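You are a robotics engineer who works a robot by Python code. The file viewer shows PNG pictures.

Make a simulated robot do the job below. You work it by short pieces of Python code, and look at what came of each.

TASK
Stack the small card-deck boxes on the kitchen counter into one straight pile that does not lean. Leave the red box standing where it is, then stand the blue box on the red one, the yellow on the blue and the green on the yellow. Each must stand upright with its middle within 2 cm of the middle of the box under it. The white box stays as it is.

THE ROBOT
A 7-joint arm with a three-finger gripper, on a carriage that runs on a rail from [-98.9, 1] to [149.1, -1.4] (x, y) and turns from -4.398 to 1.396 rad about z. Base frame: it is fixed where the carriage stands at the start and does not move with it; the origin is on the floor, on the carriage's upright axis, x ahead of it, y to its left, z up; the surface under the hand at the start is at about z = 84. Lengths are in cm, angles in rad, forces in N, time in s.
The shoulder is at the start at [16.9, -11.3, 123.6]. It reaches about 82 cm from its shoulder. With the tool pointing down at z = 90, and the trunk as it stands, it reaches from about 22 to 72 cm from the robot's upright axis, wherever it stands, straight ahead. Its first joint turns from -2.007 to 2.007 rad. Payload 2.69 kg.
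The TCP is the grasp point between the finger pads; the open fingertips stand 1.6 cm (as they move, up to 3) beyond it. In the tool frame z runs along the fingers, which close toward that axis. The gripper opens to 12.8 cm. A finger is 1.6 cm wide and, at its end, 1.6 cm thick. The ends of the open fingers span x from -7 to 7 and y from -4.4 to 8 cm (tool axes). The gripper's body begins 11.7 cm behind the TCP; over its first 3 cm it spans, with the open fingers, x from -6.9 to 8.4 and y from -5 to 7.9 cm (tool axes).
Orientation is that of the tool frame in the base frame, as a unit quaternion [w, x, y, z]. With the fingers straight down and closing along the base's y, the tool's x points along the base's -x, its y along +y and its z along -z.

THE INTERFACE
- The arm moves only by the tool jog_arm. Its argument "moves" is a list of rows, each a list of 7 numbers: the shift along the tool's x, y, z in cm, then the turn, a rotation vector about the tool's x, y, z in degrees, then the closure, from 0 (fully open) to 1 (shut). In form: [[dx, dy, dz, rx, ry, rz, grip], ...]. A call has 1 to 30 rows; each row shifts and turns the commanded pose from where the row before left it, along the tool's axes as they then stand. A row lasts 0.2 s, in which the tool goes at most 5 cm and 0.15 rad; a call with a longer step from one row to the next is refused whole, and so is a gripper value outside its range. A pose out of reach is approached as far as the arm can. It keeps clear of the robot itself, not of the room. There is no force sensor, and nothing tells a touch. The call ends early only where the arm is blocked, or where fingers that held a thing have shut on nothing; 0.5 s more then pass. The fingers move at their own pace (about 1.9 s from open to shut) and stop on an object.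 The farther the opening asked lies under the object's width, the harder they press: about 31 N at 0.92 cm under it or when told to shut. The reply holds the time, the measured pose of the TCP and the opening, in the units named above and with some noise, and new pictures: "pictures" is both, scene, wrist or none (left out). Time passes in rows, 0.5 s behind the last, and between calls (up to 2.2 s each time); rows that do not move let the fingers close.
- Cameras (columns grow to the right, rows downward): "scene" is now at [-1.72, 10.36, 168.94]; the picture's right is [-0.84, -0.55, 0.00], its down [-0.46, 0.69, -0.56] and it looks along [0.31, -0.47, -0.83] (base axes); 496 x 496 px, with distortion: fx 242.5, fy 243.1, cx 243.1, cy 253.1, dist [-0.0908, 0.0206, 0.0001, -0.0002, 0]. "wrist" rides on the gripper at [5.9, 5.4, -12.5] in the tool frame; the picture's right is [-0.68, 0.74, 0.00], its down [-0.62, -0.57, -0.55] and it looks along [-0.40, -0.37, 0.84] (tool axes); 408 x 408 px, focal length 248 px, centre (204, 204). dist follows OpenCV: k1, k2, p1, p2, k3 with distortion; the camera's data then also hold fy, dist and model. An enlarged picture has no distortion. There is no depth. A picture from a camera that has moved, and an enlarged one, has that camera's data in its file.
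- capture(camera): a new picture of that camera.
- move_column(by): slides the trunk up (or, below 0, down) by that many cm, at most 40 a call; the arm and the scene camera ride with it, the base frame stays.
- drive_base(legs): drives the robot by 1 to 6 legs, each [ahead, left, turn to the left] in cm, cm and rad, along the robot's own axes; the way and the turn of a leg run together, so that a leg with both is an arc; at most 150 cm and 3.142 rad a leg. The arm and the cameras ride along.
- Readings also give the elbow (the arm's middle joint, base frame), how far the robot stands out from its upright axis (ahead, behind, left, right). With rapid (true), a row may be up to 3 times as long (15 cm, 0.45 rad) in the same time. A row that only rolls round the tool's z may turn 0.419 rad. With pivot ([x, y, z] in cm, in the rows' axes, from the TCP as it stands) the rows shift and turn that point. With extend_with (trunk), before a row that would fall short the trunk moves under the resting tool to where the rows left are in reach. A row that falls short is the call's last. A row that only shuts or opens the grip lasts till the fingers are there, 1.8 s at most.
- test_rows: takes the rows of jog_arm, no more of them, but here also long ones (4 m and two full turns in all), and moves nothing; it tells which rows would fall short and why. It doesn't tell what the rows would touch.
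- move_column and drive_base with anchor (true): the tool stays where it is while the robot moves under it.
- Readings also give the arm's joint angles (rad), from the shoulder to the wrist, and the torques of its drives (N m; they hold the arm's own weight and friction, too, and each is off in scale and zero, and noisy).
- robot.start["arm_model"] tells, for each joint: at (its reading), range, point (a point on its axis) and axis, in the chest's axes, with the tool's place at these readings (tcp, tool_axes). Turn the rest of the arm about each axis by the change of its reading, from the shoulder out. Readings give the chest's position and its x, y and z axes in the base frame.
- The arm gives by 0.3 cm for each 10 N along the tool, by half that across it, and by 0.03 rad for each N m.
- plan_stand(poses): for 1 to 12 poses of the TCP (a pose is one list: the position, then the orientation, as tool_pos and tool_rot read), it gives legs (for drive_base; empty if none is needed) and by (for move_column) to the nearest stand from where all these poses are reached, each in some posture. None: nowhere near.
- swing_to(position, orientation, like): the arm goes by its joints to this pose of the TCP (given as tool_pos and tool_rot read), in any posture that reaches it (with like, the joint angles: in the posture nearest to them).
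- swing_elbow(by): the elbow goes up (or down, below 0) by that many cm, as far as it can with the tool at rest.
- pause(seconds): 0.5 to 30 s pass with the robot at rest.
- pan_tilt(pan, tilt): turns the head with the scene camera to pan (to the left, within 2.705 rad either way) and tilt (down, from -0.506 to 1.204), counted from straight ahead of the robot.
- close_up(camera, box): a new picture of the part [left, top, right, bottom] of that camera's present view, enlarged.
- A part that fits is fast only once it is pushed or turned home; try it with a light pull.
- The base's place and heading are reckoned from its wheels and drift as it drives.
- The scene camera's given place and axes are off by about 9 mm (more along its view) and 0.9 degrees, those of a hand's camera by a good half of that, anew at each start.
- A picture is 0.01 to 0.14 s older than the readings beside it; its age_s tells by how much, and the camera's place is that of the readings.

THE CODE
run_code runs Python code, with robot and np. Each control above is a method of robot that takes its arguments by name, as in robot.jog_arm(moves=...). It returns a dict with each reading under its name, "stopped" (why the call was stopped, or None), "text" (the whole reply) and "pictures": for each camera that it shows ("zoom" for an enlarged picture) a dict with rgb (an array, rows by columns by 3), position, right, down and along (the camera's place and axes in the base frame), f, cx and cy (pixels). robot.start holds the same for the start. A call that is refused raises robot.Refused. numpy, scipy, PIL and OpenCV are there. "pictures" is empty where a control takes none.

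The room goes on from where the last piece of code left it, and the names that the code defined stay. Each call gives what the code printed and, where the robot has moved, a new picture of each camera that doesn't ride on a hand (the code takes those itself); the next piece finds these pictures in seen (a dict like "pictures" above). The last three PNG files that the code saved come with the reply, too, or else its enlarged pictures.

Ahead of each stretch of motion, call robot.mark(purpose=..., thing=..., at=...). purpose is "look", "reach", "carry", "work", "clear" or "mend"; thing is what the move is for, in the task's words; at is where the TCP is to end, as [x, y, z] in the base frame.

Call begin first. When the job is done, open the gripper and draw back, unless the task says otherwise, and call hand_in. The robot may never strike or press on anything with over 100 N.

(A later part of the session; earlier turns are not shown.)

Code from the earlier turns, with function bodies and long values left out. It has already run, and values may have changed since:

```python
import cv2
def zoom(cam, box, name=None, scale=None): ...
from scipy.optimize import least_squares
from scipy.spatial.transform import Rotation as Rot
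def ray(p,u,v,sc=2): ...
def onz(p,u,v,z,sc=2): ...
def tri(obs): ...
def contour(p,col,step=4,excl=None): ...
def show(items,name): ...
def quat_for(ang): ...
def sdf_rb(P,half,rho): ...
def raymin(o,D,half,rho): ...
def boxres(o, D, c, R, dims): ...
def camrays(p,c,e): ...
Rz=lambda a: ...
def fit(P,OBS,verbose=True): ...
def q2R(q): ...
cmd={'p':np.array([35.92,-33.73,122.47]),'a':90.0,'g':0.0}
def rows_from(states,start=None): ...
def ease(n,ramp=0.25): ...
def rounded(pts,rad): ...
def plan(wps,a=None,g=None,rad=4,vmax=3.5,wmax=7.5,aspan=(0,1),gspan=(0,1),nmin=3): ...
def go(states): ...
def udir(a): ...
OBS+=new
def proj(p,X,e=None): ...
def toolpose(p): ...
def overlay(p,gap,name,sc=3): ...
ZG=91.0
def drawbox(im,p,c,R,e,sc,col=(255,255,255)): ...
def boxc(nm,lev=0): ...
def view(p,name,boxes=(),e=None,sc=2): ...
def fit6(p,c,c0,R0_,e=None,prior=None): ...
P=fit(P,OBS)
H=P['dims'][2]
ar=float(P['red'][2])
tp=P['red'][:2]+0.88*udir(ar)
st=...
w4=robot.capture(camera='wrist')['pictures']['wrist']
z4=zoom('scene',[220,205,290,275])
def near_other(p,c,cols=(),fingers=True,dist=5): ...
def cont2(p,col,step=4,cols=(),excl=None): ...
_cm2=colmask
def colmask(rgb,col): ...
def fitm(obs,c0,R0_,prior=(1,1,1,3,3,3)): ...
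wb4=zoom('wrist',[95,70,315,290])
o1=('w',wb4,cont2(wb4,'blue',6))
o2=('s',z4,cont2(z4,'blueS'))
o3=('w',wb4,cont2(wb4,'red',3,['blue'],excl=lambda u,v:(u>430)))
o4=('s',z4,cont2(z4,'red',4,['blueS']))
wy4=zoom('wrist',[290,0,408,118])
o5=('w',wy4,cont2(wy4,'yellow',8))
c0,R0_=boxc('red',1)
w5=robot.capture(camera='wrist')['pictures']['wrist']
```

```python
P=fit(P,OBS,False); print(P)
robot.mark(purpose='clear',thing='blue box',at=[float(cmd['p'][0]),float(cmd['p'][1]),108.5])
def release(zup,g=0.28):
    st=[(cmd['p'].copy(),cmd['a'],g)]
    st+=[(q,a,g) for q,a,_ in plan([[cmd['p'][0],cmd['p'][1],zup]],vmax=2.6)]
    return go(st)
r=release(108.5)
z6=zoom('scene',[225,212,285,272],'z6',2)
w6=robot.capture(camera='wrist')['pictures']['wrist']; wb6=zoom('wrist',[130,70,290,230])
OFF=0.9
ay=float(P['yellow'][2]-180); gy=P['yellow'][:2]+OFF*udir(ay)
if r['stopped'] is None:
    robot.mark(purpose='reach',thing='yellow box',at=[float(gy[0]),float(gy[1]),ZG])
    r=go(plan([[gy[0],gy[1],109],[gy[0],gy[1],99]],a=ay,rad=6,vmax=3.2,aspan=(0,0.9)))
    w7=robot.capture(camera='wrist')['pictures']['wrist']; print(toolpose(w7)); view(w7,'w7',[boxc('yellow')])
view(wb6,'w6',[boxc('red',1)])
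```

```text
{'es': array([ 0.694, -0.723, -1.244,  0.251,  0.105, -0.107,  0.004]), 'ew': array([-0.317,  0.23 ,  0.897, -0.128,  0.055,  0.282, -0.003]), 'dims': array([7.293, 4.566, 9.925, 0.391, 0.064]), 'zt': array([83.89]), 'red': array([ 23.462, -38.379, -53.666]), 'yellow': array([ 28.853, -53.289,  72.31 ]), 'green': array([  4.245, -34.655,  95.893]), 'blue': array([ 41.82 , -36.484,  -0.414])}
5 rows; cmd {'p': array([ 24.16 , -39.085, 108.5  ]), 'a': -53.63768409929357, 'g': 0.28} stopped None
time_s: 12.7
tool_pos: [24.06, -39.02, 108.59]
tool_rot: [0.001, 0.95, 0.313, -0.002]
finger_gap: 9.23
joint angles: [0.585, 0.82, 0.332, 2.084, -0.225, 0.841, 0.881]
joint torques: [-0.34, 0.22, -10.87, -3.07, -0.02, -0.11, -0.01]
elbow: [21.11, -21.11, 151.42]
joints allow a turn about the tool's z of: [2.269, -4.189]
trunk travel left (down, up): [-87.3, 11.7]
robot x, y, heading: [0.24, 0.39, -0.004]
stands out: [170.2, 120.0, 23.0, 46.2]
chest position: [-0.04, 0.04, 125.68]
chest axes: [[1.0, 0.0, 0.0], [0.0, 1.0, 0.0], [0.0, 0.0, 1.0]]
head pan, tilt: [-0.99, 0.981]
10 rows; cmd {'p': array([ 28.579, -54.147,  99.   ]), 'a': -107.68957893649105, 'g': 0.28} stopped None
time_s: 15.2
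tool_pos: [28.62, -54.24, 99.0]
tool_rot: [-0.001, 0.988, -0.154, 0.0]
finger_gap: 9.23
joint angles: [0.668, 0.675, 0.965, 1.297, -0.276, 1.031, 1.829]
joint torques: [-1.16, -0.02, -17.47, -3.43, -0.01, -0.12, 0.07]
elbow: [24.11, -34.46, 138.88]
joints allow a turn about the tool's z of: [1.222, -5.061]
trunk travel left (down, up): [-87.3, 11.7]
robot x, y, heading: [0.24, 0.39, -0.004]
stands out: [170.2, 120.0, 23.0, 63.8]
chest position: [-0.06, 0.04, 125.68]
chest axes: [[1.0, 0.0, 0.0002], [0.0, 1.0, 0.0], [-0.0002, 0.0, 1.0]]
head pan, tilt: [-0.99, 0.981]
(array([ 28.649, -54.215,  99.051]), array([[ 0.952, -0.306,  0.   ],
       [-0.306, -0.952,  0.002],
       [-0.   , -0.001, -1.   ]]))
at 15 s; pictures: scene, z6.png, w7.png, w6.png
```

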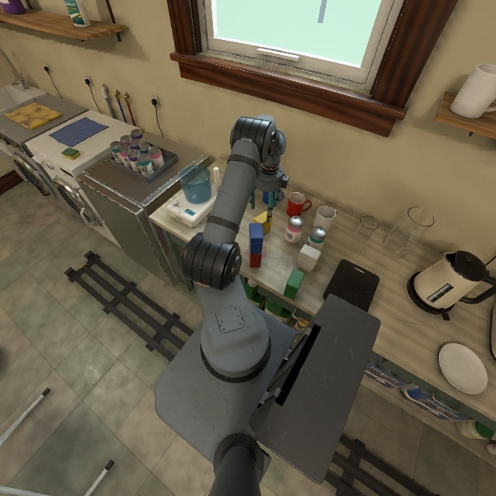

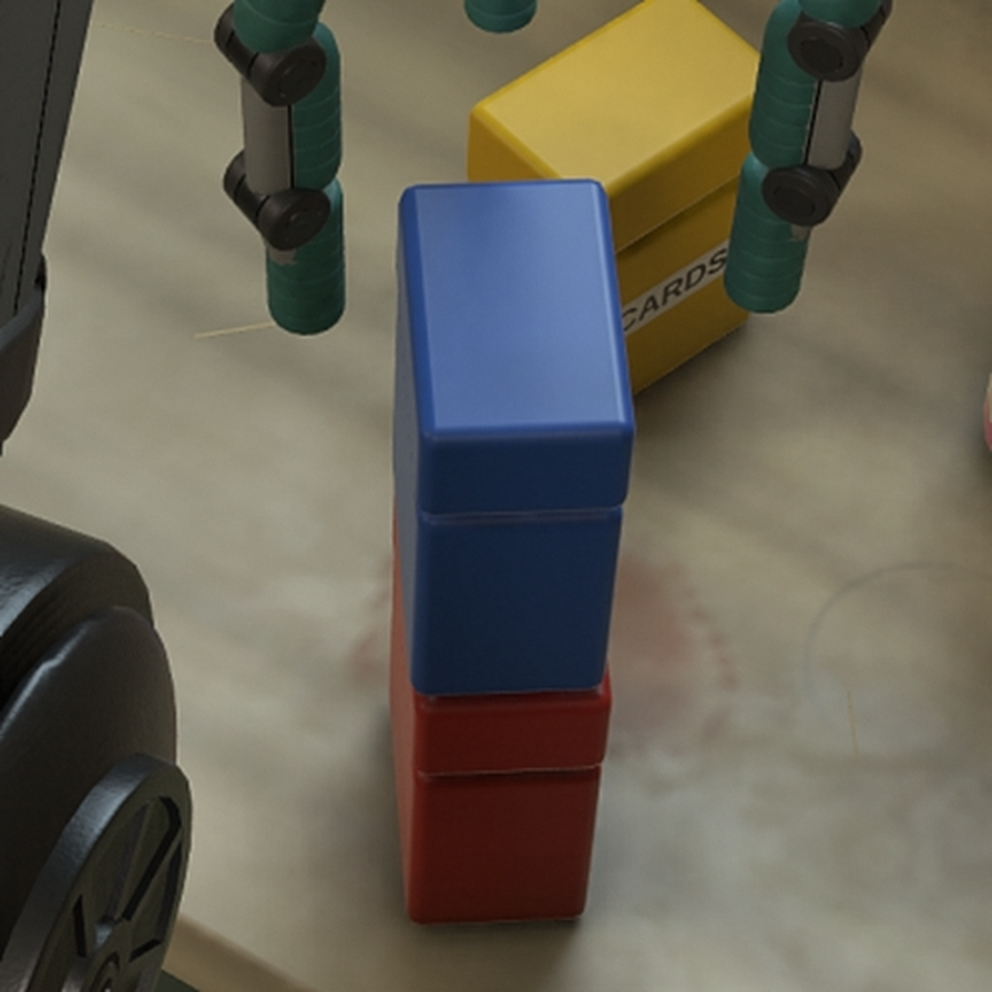

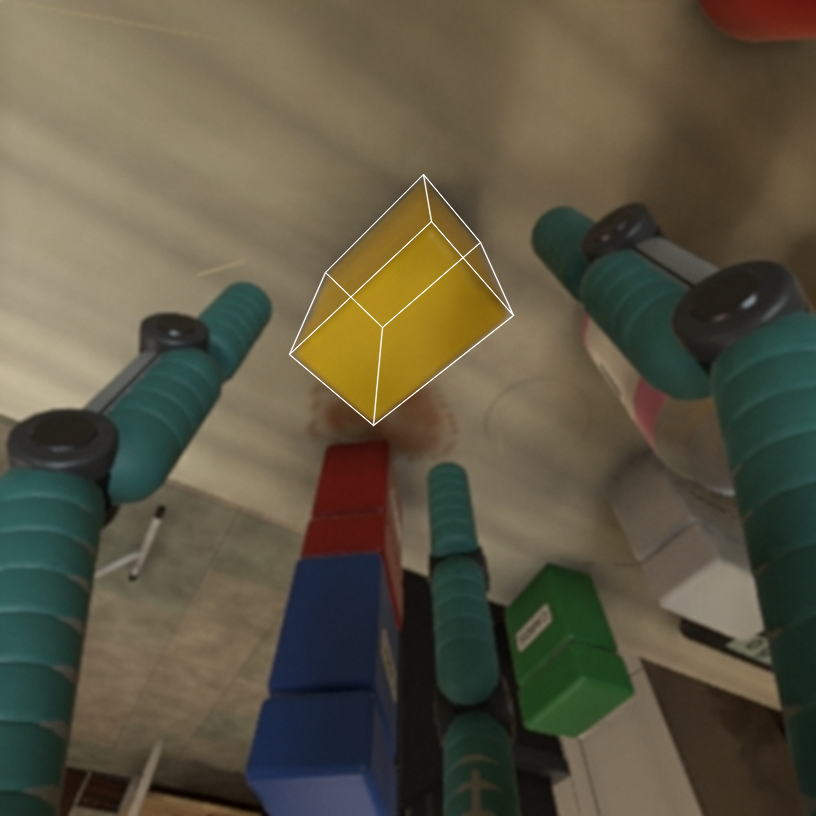

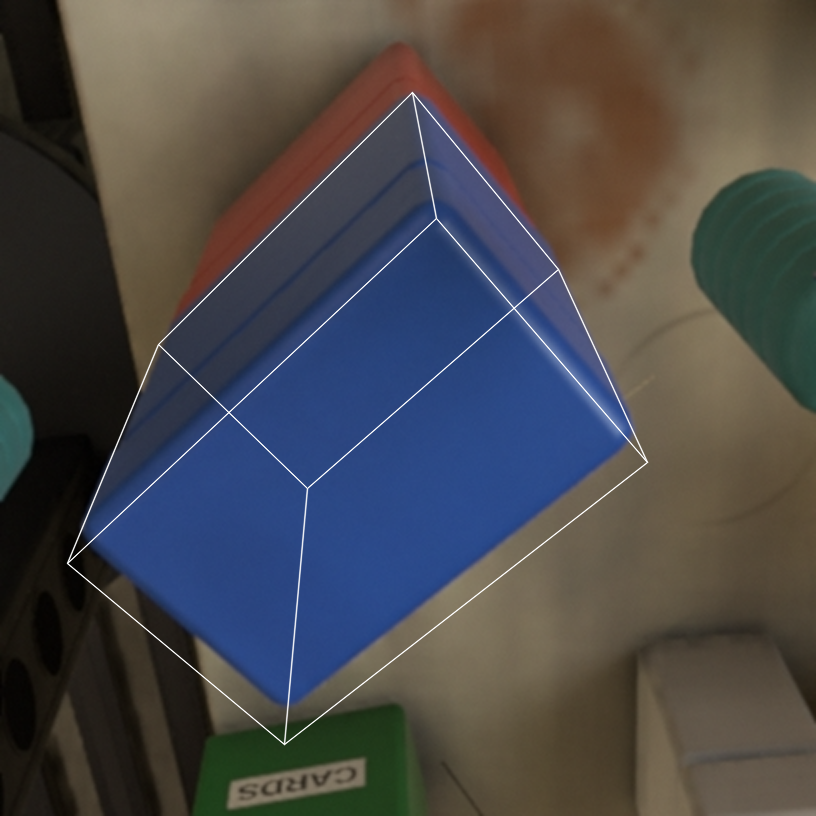

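```python
wy7=zoom('wrist',[130,80,270,220]); wp7=zoom('wrist',[75,212,271,408]); wg7=zoom('wrist',[235,275,335,375])
new=[('w','yellow',wy7,cont2(wy7,'yellow',8)),('w','green',wg7,contour(wg7,'green',8,excl=lambda u,v:(u<190))),('w','red',wp7,cont2(wp7,'red',4,['blueS'])),('w','blue1',wp7,cont2(wp7,'blueS',5,excl=lambda u,v:(u>480)&(v>380)&(v<620))),
     ('w','blue1',wb6,cont2(wb6,'blue',8,['red'],excl=lambda u,v:((u<175)&(v<545))|(v>712))),('s','blue1',z6,cont2(z6,'blueS',5)),('s','red',z6,cont2(z6,'red',5,['blueS']))]
show([(o[2],o[3]) for o in new],'cont')
P['blue1']=P['red'].copy()+[0.15,0,0]
OBS+=new
P=fit(P,OBS)
```

```text
es [ 0.503 -0.338 -1.409  0.492  0.183  0.147  0.009] +- [0.099 0.209 0.417 0.086 0.056 0.064 0.004]
ew [-0.358  0.275  0.866 -0.025  0.048  0.465  0.   ] +- [0.03  0.153 0.233 0.026 0.05  0.032 0.001]
dims [7.268 4.558 9.863 0.395 0.072] +- [0.013 0.01  0.016 0.018 0.005]
zt [83.999] +- [0.278]
red [ 23.504 -38.305 -53.911] +- [0.009 0.012 0.122]
yellow [ 28.824 -53.197  72.209] +- [0.014 0.012 0.164]
green [  4.342 -34.435  95.875] +- [0.024 0.029 0.233]
blue [ 41.803 -36.452  -0.645] +- [0.012 0.013 0.161]
blue1 [ 23.747 -38.379 -54.661] +- [0.013 0.018 0.17 ]
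[('s', 'red', 0.023), ('s', 'yellow', 0.029), ('s', 'green', 0.02), ('w', 'blue', 0.029), ('w', 'red', 0.011), ('w', 'yellow', 0.024), ('w', 'blue', 0.011), ('w', 'red', 0.03), ('s', 'red', 0.026), ('w', 'yellow', 0.021), ('w', 'blue', 0.014), ('w', 'yellow', 0.015), ('w', 'red', 0.103), ('w', 'yellow', 0.015), ('w', 'green', 0.023), ('w', 'red', 0.102), ('w', 'blue1', 0.029), ('w', 'blue1', 0.029), ('s', 'blue1', 0.031), ('s', 'red', 0.023)]
at 15 s; pictures: cont.png
```

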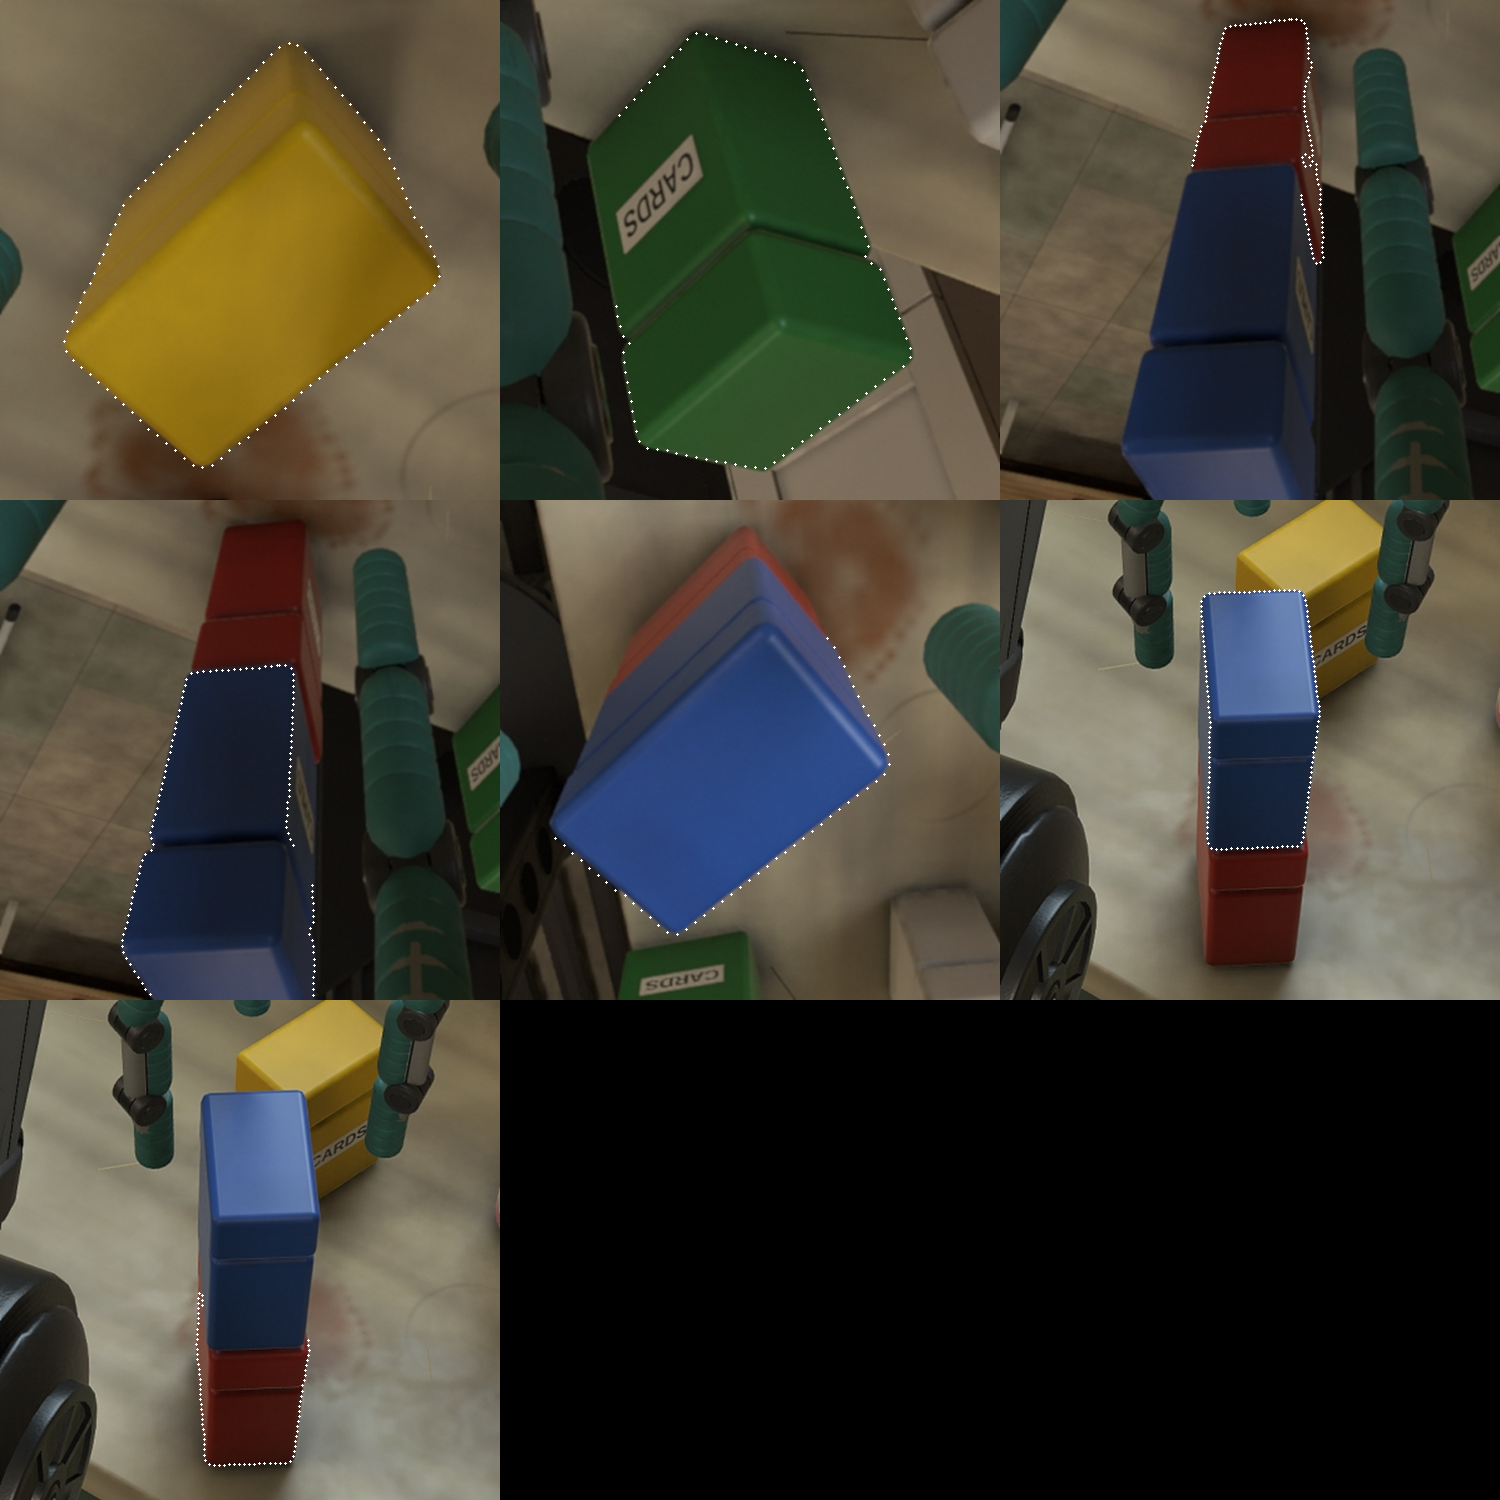

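```python
ay=float(P['yellow'][2]-180); gy=P['yellow'][:2]+OFF*udir(ay)
robot.mark(purpose='reach',thing='yellow box',at=[float(gy[0]),float(gy[1]),ZG])
r=go(plan([[gy[0],gy[1],ZG]],a=ay,g=0.3,vmax=2.4))
w8=robot.capture(camera='wrist')['pictures']['wrist']; t,R=toolpose(w8)
wy8=zoom('wrist',[95,95,300,300]); cy,Ry=fitm([('w',wy8,cont2(wy8,'yellow',8))],*boxc('yellow'),prior=(1,1,.2,.3,.3,3))
rel=R.T@(cy-t); print('box in tool',rel,t)
if r['stopped'] is None and abs(rel[0])<0.35 and -1.3<rel[1]<-0.6:
    r=go([(cmd['p'],cmd['a'],0.65)])
wy9=zoom('wrist',[95,95,300,300]); c9=cont2(wy9,'yellow',6); cy,Ry=fitm([('w',wy9,c9)],*boxc('yellow'),prior=(1,1,.2,2,2,3))
t9,R9=toolpose(wy9); print('box in tool',R9.T@(cy-t9),t9)
show([(wy8,[]),(wy9,c9),(zoom('scene',[230,185,310,265]),[])],'cont')
```

```text
5 rows; cmd {'p': array([ 28.549, -54.054,  91.   ]), 'a': -107.7908440363933, 'g': 0.3} stopped None
time_s: 16.7
tool_pos: [28.47, -54.03, 90.81]
tool_rot: [-0.002, 0.988, -0.153, 0.0]
finger_gap: 8.9
joint angles: [0.649, 0.698, 1.155, 1.262, -0.222, 0.85, 1.876]
joint torques: [-1.53, 0.82, -17.53, -2.75, 0.12, -0.29, 0.02]
elbow: [24.38, -36.36, 134.11]
joints allow a turn about the tool's z of: [1.222, -5.061]
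trunk travel left (down, up): [-87.3, 11.7]
robot x, y, heading: [0.24, 0.39, -0.004]
stands out: [170.2, 120.0, 23.0, 63.5]
chest position: [-0.05, 0.05, 125.68]
chest axes: [[1.0, 0.0, 0.0001], [0.0, 1.0, -0.0001], [-0.0001, 0.0001, 1.0]]
head pan, tilt: [-0.99, 0.981]
delta [-0.016 -0.032 -0.074 -0.09   0.046 -0.002] med res [0.012]
box in tool [ 0.032 -0.861  2.061] [ 28.518 -54.047  90.915]
1 rows; cmd {'p': array([ 28.549, -54.054,  91.   ]), 'a': -107.7908440363933, 'g': 0.65} stopped None
time_s: 17.8
tool_pos: [28.49, -54.04, 90.82]
tool_rot: [-0.001, 0.988, -0.153, -0.001]
finger_gap: 5.33
joint angles: [0.648, 0.7, 1.154, 1.262, -0.222, 0.846, 1.876]
joint torques: [-0.87, 0.4, -17.25, -2.88, 0.05, -0.08, 0.0]
elbow: [24.71, -36.58, 134.08]
joints allow a turn about the tool's z of: [1.222, -5.061]
trunk travel left (down, up): [-87.3, 11.7]
robot x, y, heading: [0.24, 0.39, -0.004]
stands out: [170.2, 120.0, 23.0, 63.5]
chest position: [-0.04, 0.04, 125.68]
chest axes: [[1.0, 0.0, 0.0], [0.0, 1.0, 0.0], [0.0, 0.0, 1.0]]
head pan, tilt: [-0.99, 0.981]
delta [ 0.02   0.032 -0.093 -0.112  0.183  0.157] med res [0.013]
box in tool [ 0.032 -0.947  2.08 ] [ 28.528 -54.062  90.916]
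at 18 s; pictures: scene, cont.png
```

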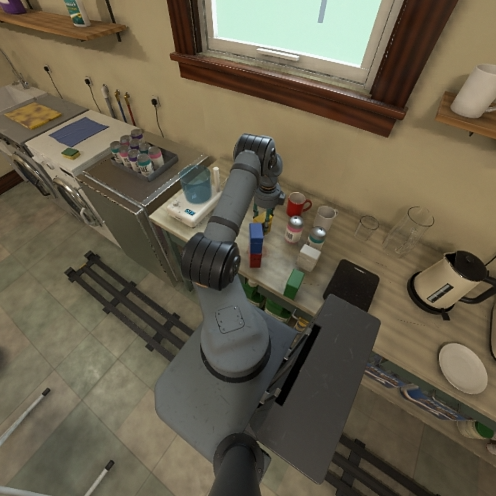

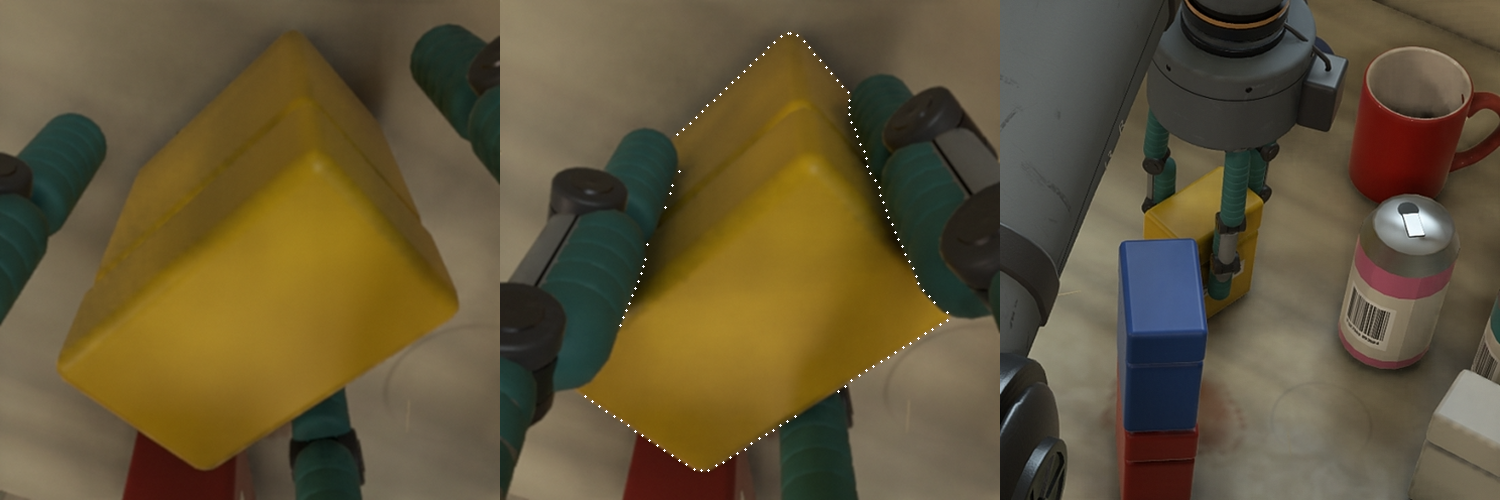

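```python
H=9.85; ap=-54.1; pc=np.array([23.62,-38.34])
tp=pc+0.93*udir(ap); ZY=90.92+2*H
robot.mark(purpose='carry',thing='yellow box',at=[float(tp[0]),float(tp[1]),float(ZY)])
r=go(plan([[cmd['p'][0],cmd['p'][1],ZY+3.3],[tp[0],tp[1],ZY+3.3],[tp[0],tp[1],ZY+1.2]],a=ap,rad=[10,2.5],vmax=3.0,aspan=(0.2,0.9)))
w10=robot.capture(camera='wrist')['pictures']['wrist']; t,R=toolpose(w10); print(t,R)
view(w10,'w10',[boxc('blue1',1)])
z10=zoom('scene',[215,185,303,273],'z10',2)
wy10=zoom('wrist',[95,95,300,300]); c0=np.array([*pc,P['zt'][0]+2.5*H+1.2])
fitm([('w',wy10,cont2(wy10,'yellow',6))],c0,Rz(ap)); fitm([('s',z10,cont2(z10,'yellow',4))],c0,Rz(ap),prior=(1,1,.05,2,2,3))
```

```text
15 rows; cmd {'p': array([ 24.165, -39.093, 111.82 ]), 'a': -54.1, 'g': 0.65} stopped None
time_s: 21.3
tool_pos: [24.29, -39.05, 111.83]
tool_rot: [0.0, 0.951, 0.308, 0.0]
finger_gap: 5.33
joint angles: [0.667, 0.705, 0.241, 2.058, -0.262, 0.984, 0.88]
joint torques: [-0.32, 0.66, -10.1, -3.28, 0.12, -0.29, 0.0]
elbow: [20.4, -19.74, 152.72]
joints allow a turn about the tool's z of: [2.269, -4.189]
trunk travel left (down, up): [-87.3, 11.7]
robot x, y, heading: [0.24, 0.39, -0.004]
stands out: [170.2, 120.0, 23.0, 46.3]
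chest position: [-0.03, 0.04, 125.69]
chest axes: [[1.0, 0.0, -0.0001], [0.0, 1.0, 0.0], [0.0001, 0.0, 1.0]]
head pan, tilt: [-0.99, 0.981]
[ 24.233 -39.027 111.783] [[ 0.811  0.585 -0.   ]
 [ 0.585 -0.811 -0.   ]
 [-0.001  0.    -1.   ]]
delta [ 0.099  0.113 -0.055 -0.038  0.323 -0.816] med res [0.024]
delta [ 0.144 -0.148  0.004  0.001  0.922 -3.287] med res [0.058]
at 21 s; pictures: scene, w10.png, z10.png
```

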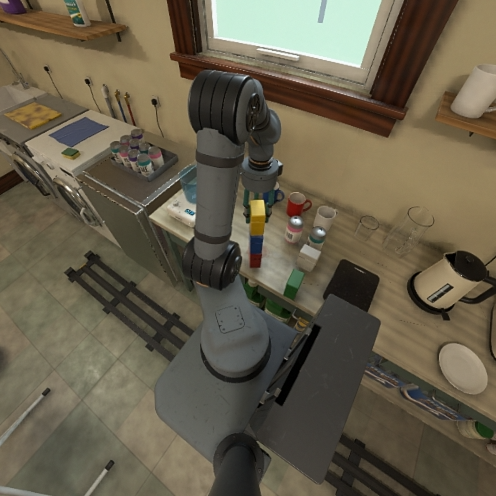

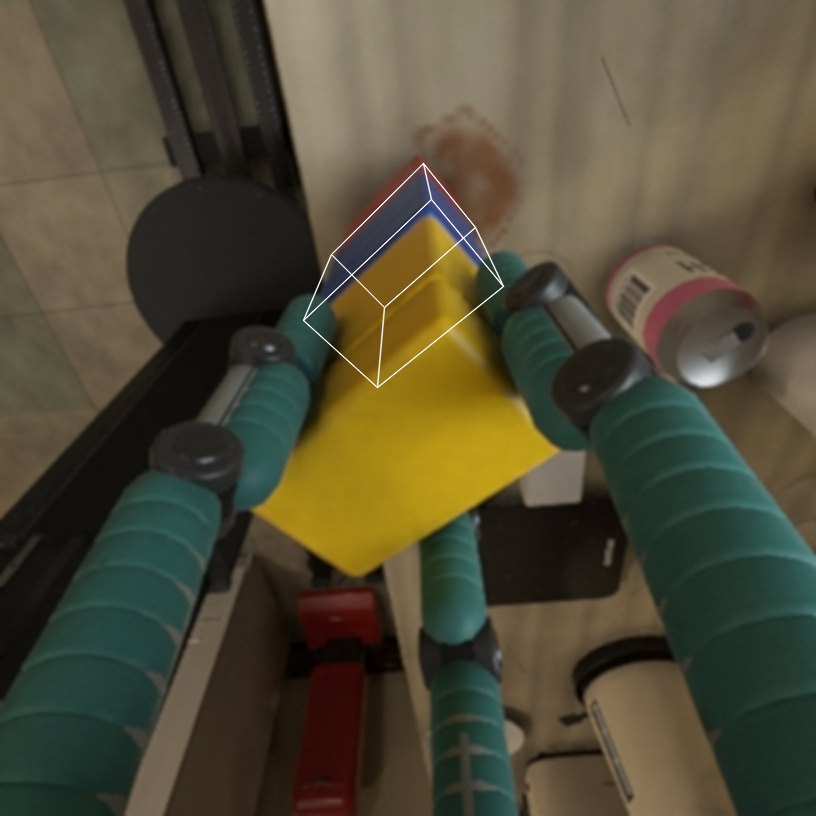

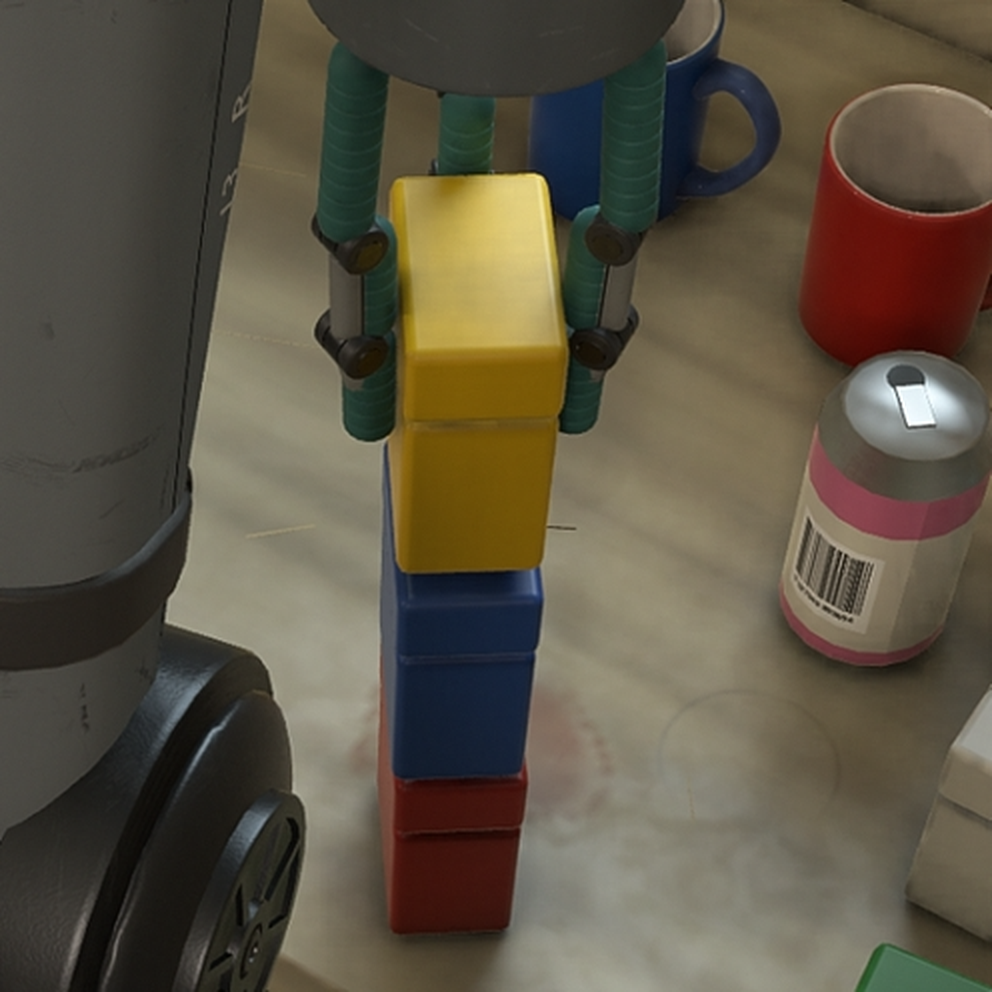

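```python
r=go(plan([[cmd['p'][0]-0.08,cmd['p'][1]-0.05,ZY-0.06]],a=ap+0.4,vmax=0.5))
w11=robot.capture(camera='wrist')['pictures']['wrist']; print(toolpose(w11))
z11=zoom('scene',[215,190,298,273],'z11',2)
```

```text
4 rows; cmd {'p': array([ 24.085, -39.143, 110.56 ]), 'a': -53.7, 'g': 0.65} stopped None
time_s: 22.3
tool_pos: [24.15, -39.24, 110.57]
tool_rot: [0.0, 0.95, 0.312, 0.0]
finger_gap: 5.33
joint angles: [0.663, 0.716, 0.269, 2.082, -0.244, 0.923, 0.885]
joint torques: [-0.5, 0.84, -8.85, -2.33, 0.05, -0.19, -0.03]
elbow: [20.29, -20.45, 152.52]
joints allow a turn about the tool's z of: [2.269, -4.189]
trunk travel left (down, up): [-87.3, 11.7]
robot x, y, heading: [0.24, 0.39, -0.004]
stands out: [170.2, 120.0, 23.0, 46.3]
chest position: [-0.05, 0.05, 125.7]
chest axes: [[1.0, 0.0, 0.0001], [0.0, 1.0, -0.0001], [-0.0001, 0.0001, 1.0]]
head pan, tilt: [-0.99, 0.981]
(array([ 24.137, -39.122, 110.644]), array([[ 0.807,  0.591,  0.001],
       [ 0.591, -0.807, -0.001],
       [-0.   ,  0.001, -1.   ]]))
at 22 s; pictures: scene, z11.png
```

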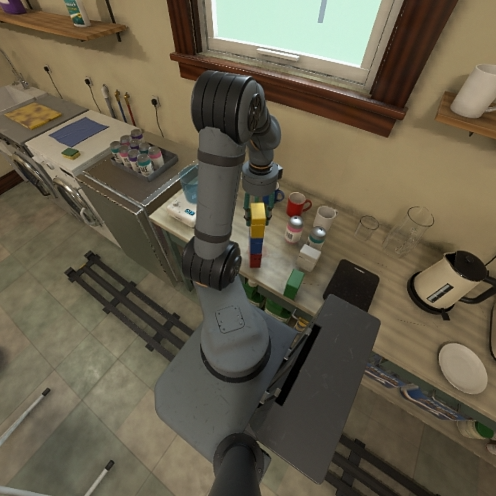

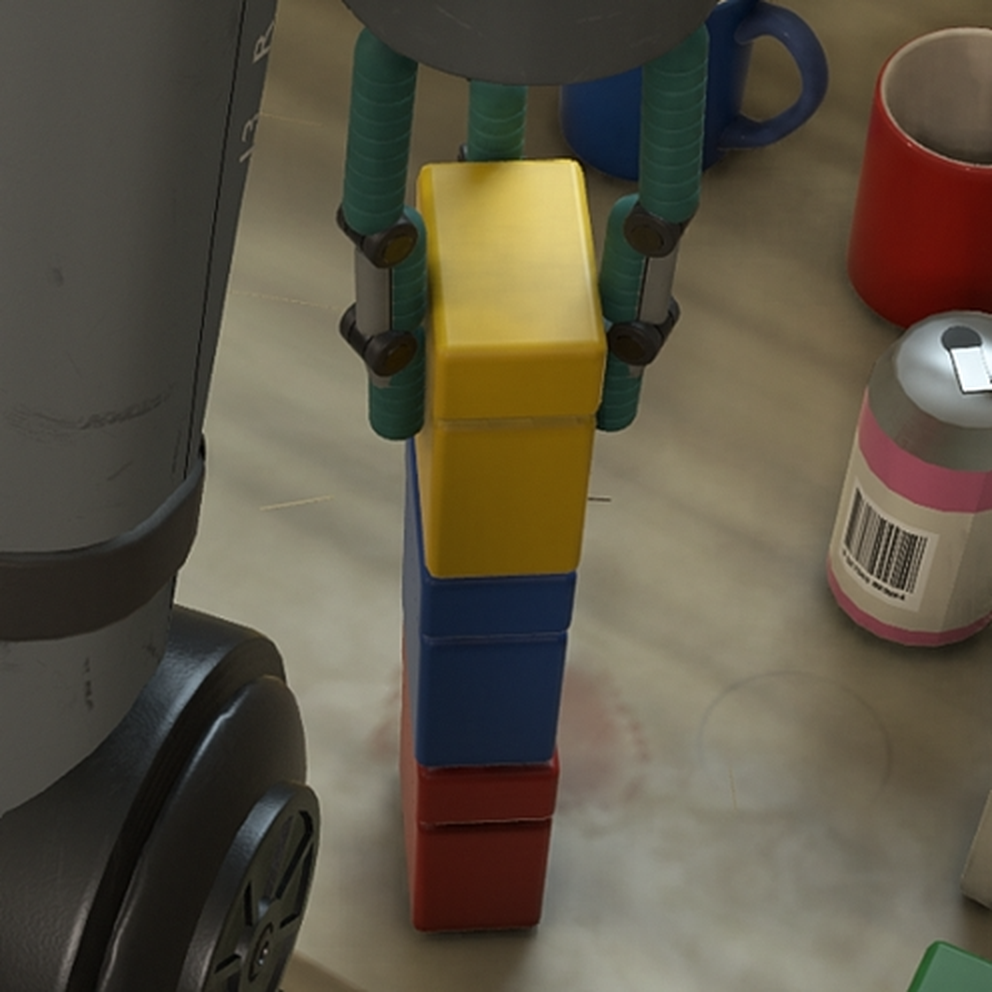

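```python
robot.mark(purpose='clear',thing='yellow box',at=[float(cmd['p'][0]),float(cmd['p'][1]),118.5])
r=release(118.5)
z12=zoom('scene',[215,190,298,273]); wy12=zoom('wrist',[130,70,290,230])
ag=float(P['green'][2]-180); gg=P['green'][:2]+OFF*udir(ag)
if r['stopped'] is None:
    st=plan([[gg[0],gg[1],119],[gg[0],gg[1],99]],a=ag,rad=9,vmax=3.8,aspan=(0,0.8))
    tr=robot.test_rows(moves=rows_from(st)); print(tr['text'])
    if 'every row' in tr['text']:
        robot.mark(purpose='reach',thing='green box',at=[float(gg[0]),float(gg[1]),ZG])
        r=go(st)
    w13=robot.capture(camera='wrist')['pictures']['wrist']; print(toolpose(w13)); view(w13,'w13',[boxc('green')])
    wg13=zoom('wrist',[130,80,270,220]); c13=contour(wg13,'green',6)
    cg,Rg=fitm([('w',wg13,c13)],*boxc('green'),prior=(1,1,.1,.3,.3,3))
oy=[('w',wy12,cont2(wy12,'yellow',6)),('s',z12,cont2(z12,'yellow',4))]
print('yellow on pile',fitm(oy,np.array([*pc,P['zt'][0]+2.5*H]),Rz(ap),prior=(1,1,.3,.3,.3,3))[0])
show([oy[0][1:],oy[1][1:],(wg13,c13)],'cont')
```

```text
5 rows; cmd {'p': array([ 24.085, -39.143, 118.5  ]), 'a': -53.7, 'g': 0.28} stopped None
time_s: 24.5
tool_pos: [24.08, -38.99, 118.42]
tool_rot: [0.0, 0.95, 0.312, 0.0]
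finger_gap: 9.23
joint angles: [0.707, 0.653, 0.122, 1.911, -0.365, 1.304, 0.782]
joint torques: [-0.47, 0.02, -8.82, -3.82, 0.01, -0.14, 0.02]
elbow: [19.37, -17.26, 153.59]
joints allow a turn about the tool's z of: [2.269, -4.189]
trunk travel left (down, up): [-87.3, 11.7]
robot x, y, heading: [0.24, 0.39, -0.004]
stands out: [170.2, 120.0, 23.0, 46.1]
chest position: [-0.03, 0.02, 125.69]
chest axes: [[1.0, 0.0, -0.0001], [0.0, 1.0, 0.0002], [0.0001, -0.0002, 1.0]]
head pan, tilt: [-0.99, 0.981]
every row is in reach
12 rows; cmd {'p': array([  4.435, -35.331,  99.   ]), 'a': -84.12493593240187, 'g': 0.28} stopped None
time_s: 27.4
tool_pos: [4.12, -35.54, 98.97]
tool_rot: [0.0, 0.999, 0.054, -0.001]
finger_gap: 9.23
joint angles: [0.902, 1.129, 0.515, 2.402, -0.072, 0.26, 0.942]
joint torques: [-0.98, 0.79, -10.34, -1.17, 0.12, -0.28, -0.01]
elbow: [7.92, -27.67, 149.14]
joints allow a turn about the tool's z of: [2.094, -4.189]
trunk travel left (down, up): [-87.3, 11.7]
robot x, y, heading: [0.24, 0.39, -0.004]
stands out: [170.2, 120.0, 23.0, 42.7]
chest position: [-0.03, 0.04, 125.69]
chest axes: [[1.0, 0.0, -0.0001], [0.0, 1.0, 0.0], [0.0001, 0.0, 1.0]]
head pan, tilt: [-0.99, 0.981]
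(array([  4.046, -35.539,  98.906]), array([[ 0.994,  0.107, -0.002],
       [ 0.107, -0.994, -0.002],
       [-0.003,  0.002, -1.   ]]))
delta [-0.151 -0.106 -0.173  0.021  0.178  0.536] med res [0.156]
delta [-0.019 -0.012  0.083 -0.042  0.453 -0.059] med res [0.023, 0.055]
yellow on pile [ 23.601 -38.352 108.707]
at 27 s; pictures: scene, w13.png, cont.png
```

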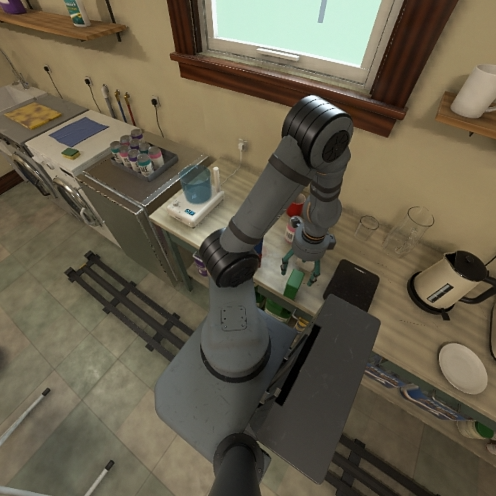

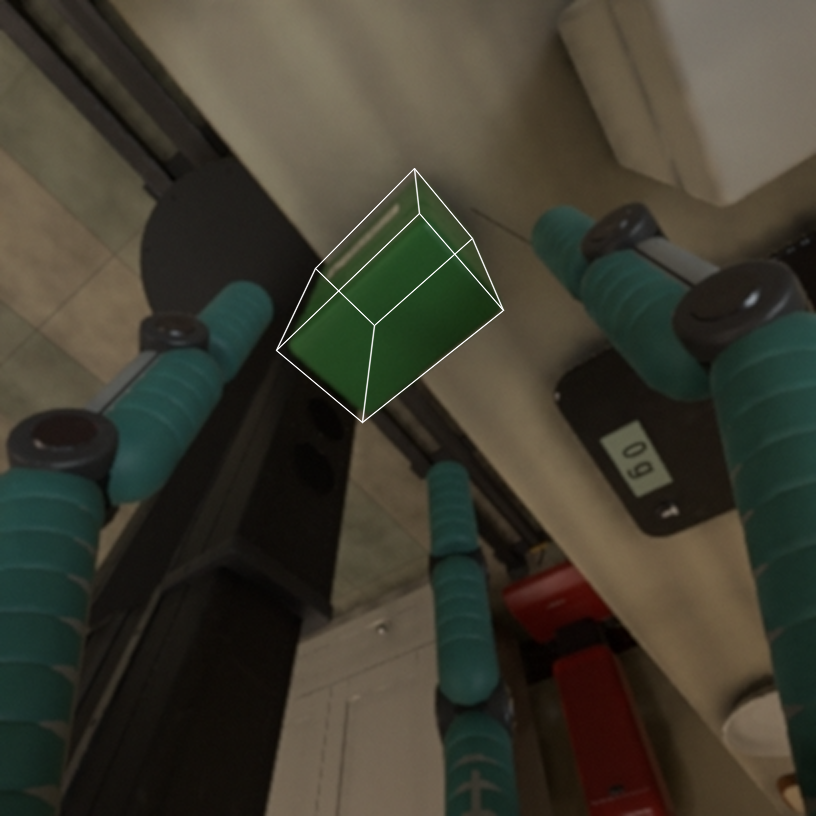

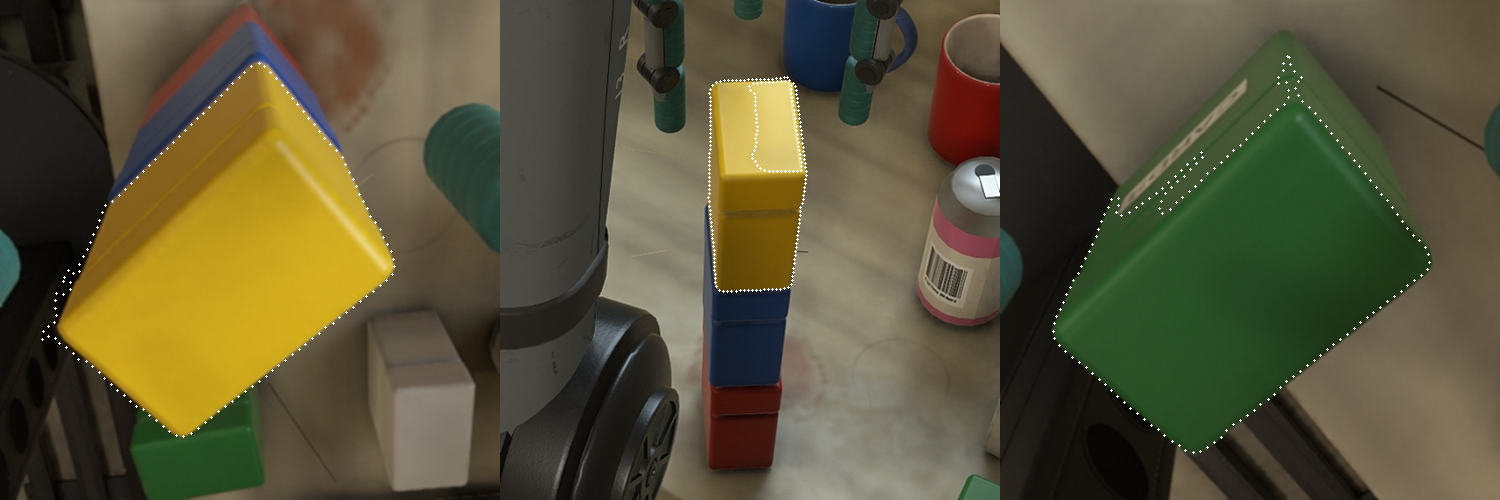

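```python
_cm3=colmask
def colmask(rgb,col):
    if col!='green': return _cm3(rgb,col)
    im=cv2.GaussianBlur(rgb,(0,0),0.7).astype(float)
    m=((im[...,1]>im[...,0]*1.04+2)&(im[...,1]>im[...,2]*1.25+2)).astype(np.uint8)
    m=cv2.morphologyEx(m,cv2.MORPH_CLOSE,np.ones((5,5),np.uint8))
    return cv2.morphologyEx(m,cv2.MORPH_OPEN,np.ones((3,3),np.uint8))
wg13=zoom('wrist',[130,80,270,220]); print(toolpose(wg13)[0])
c13=contour(wg13,'green',6)
cg,Rg=fitm([('w',wg13,c13)],*boxc('green'),prior=(1,1,.1,.3,.3,3)); print(cg)
z13=zoom('scene',[240,200,350,310])
show([(wg13,c13),(z13,[])],'cont')
st=plan([[cmd['p'][0]+0.15,cmd['p'][1]+0.05,ZG]],g=0.3,vmax=2.0)
print(robot.test_rows(moves=rows_from(st))['text'])
```

```text
[  4.046 -35.539  98.906]
delta [-0.148 -0.149 -0.045 -0.131  0.483 -0.064] med res [0.015]
[  4.194 -34.584  88.886]
every row is in reach
at 27 s; pictures: scene, cont.png
```

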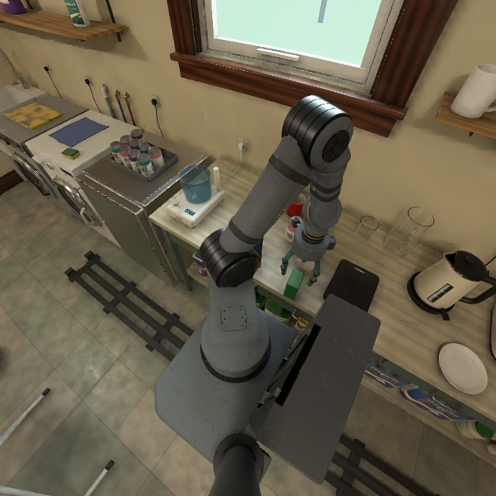

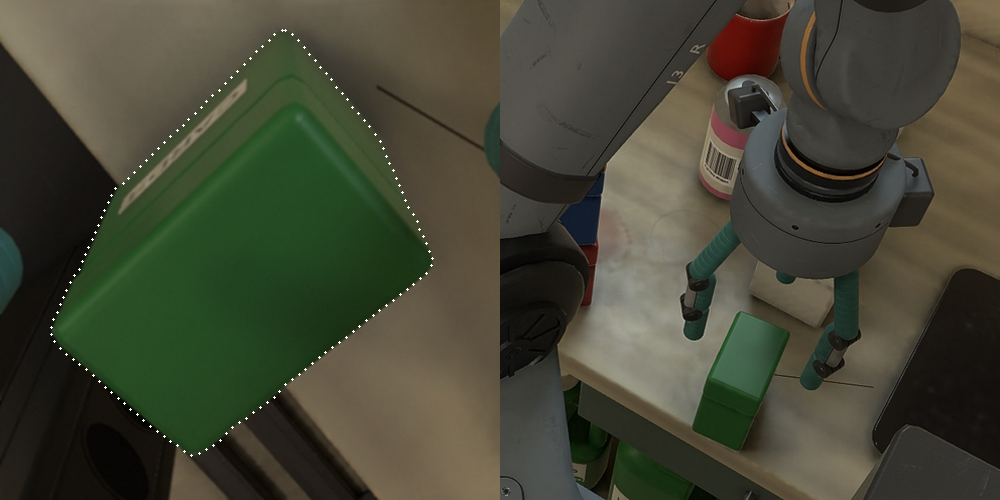

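```python
st=plan([[cmd['p'][0]+0.12,cmd['p'][1]+0.02,ZG]],g=0.31,vmax=2.0)
r=go(st)
wg14=zoom('wrist',[95,95,300,300]); t,R=toolpose(wg14); c14=cont2(wg14,'green',8)
cg,Rg=fitm([('w',wg14,c14)],*boxc('green'),prior=(1,1,.2,.3,.3,3))
rel=R.T@(cg-t); print('box in tool',rel,t,R)
if r['stopped'] is None and abs(rel[0])<0.3 and -1.3<rel[1]<-0.65:
    r=go([(cmd['p'],cmd['a'],0.65)])
wg15=zoom('wrist',[95,95,300,300]); c15=cont2(wg15,'green',6); cg,Rg=fitm([('w',wg15,c15)],cg,Rg,prior=(1,1,.2,2,2,3))
t15,R15=toolpose(wg15); print('box in tool',R15.T@(cg-t15),t15,R15)
show([(wg14,c14),(wg15,c15),(zoom('scene',[260,225,340,305]),[])],'cont')
```

```text
5 rows; cmd {'p': array([  4.555, -35.311,  91.   ]), 'a': -84.12493593240187, 'g': 0.31} stopped None
time_s: 28.8
tool_pos: [4.63, -35.29, 90.86]
tool_rot: [-0.001, 0.999, 0.051, 0.0]
finger_gap: 8.94
joint angles: [0.759, 1.295, 0.841, 2.288, -0.038, 0.014, 1.019]
joint torques: [-1.66, 0.71, -12.39, -0.2, 0.03, -0.28, 0.03]
elbow: [6.18, -31.77, 141.99]
joints allow a turn about the tool's z of: [4.887, -6.283]
trunk travel left (down, up): [-87.3, 11.7]
robot x, y, heading: [0.24, 0.39, -0.004]
stands out: [170.2, 120.0, 23.0, 42.4]
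chest position: [-0.05, 0.04, 125.71]
chest axes: [[1.0, 0.0, 0.0001], [0.0, 1.0, 0.0], [-0.0001, 0.0, 1.0]]
head pan, tilt: [-0.99, 0.981]
delta [-0.015 -0.019 -0.062  0.081  0.028 -0.555] med res [0.02]
box in tool [-0.207 -0.859  2.094] [  4.621 -35.286  90.963] [[ 0.995  0.098 -0.001]
 [ 0.098 -0.995 -0.002]
 [-0.002  0.002 -1.   ]]
1 rows; cmd {'p': array([  4.555, -35.311,  91.   ]), 'a': -84.12493593240187, 'g': 0.65} stopped None
time_s: 30.0
tool_pos: [4.64, -35.28, 90.87]
tool_rot: [-0.001, 0.999, 0.051, 0.0]
finger_gap: 5.34
joint angles: [0.761, 1.292, 0.841, 2.292, -0.035, 0.01, 1.018]
joint torques: [-0.68, 0.22, -12.07, -0.21, 0.08, -0.25, 0.02]
elbow: [6.35, -32.05, 142.08]
joints allow a turn about the tool's z of: [4.887, -6.283]
trunk travel left (down, up): [-87.3, 11.7]
robot x, y, heading: [0.24, 0.39, -0.004]
stands out: [170.2, 120.0, 23.0, 42.4]
chest position: [-0.04, 0.04, 125.71]
chest axes: [[1.0, 0.0, 0.0], [0.0, 1.0, 0.0], [0.0, 0.0, 1.0]]
head pan, tilt: [-0.99, 0.981]
delta [ 0.241  0.135  0.069 -0.839  0.524 -0.98 ] med res [0.011]
box in tool [ 0.038 -0.959  2.042] [  4.628 -35.273  90.982] [[ 0.995  0.098 -0.002]
 [ 0.098 -0.995 -0.002]
 [-0.002  0.002 -1.   ]]
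at 30 s; pictures: scene, cont.png
```

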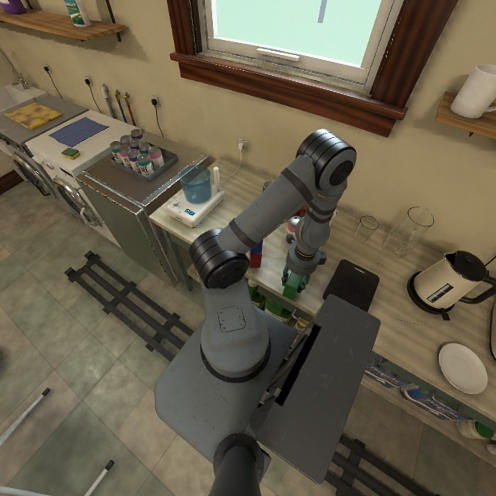

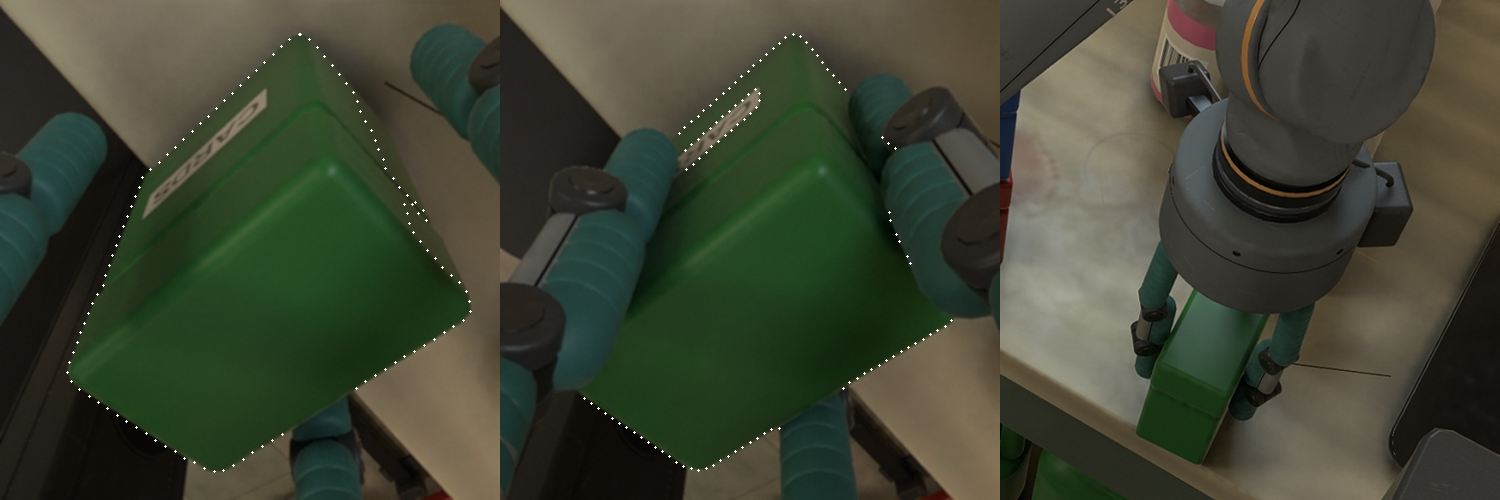

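```python
ap=-53.8; pc=np.array([23.60,-38.35]); tp=pc+0.95*udir(ap); ZT=90.96+3*H
st=plan([[cmd['p'][0],cmd['p'][1],ZT+3.3],[tp[0],tp[1],ZT+3.3],[tp[0],tp[1],ZT+1.2]],a=ap,rad=[13,2.5],vmax=3.3,aspan=(0.3,0.92))
tr=robot.test_rows(moves=rows_from(st)); print(tr['text'])
if 'every row' in tr['text']:
    robot.mark(purpose='carry',thing='green box',at=[float(tp[0]),float(tp[1]),float(ZT)])
    r=go(st)
    w16=robot.capture(camera='wrist')['pictures']['wrist']; t,R=toolpose(w16); print(t,R)
    view(w16,'w16',[(np.array([*pc,P['zt'][0]+2.5*H]),Rz(-54.1))])
    z16=zoom('scene',[200,160,315,275],'z16',2)
    wg16=zoom('wrist',[95,95,300,300]); c0=np.array([*pc,P['zt'][0]+3.5*H+1.2])
    fitm([('w',wg16,cont2(wg16,'green',6))],c0,Rz(ap)); fitm([('s',z16,cont2(z16,'green',4))],c0,Rz(ap),prior=(1,1,.05,2,2,3))
```

```text
every row is in reach
19 rows; cmd {'p': array([ 24.161, -39.117, 121.71 ]), 'a': -53.8, 'g': 0.65} stopped None
time_s: 34.2
tool_pos: [23.89, -39.05, 121.77]
tool_rot: [0.0, 0.951, 0.309, -0.001]
finger_gap: 5.32
joint angles: [0.569, 0.848, 0.155, 1.735, -0.433, 1.487, 0.663]
joint torques: [-1.35, 0.67, -10.07, -3.94, 0.13, -0.28, 0.0]
elbow: [20.53, -16.53, 153.55]
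joints allow a turn about the tool's z of: [2.443, -4.014]
trunk travel left (down, up): [-87.3, 11.7]
robot x, y, heading: [0.24, 0.39, -0.004]
stands out: [170.2, 120.0, 23.0, 46.4]
chest position: [-0.06, -0.02, 125.78]
chest axes: [[1.0, 0.0, 0.0001], [0.0, 1.0, 0.0], [-0.0001, 0.0, 1.0]]
head pan, tilt: [-0.99, 0.981]
[ 23.911 -39.243 121.734] [[ 0.809  0.588 -0.002]
 [ 0.588 -0.809  0.003]
 [-0.    -0.004 -1.   ]]
delta [-0.665 -0.185 -0.224 -3.461  1.019 -0.834] med res [0.086]
delta [-0.036 -0.253  0.006  0.078  0.096 -1.375] med res [0.083]
at 34 s; pictures: scene, w16.png, z16.png
```

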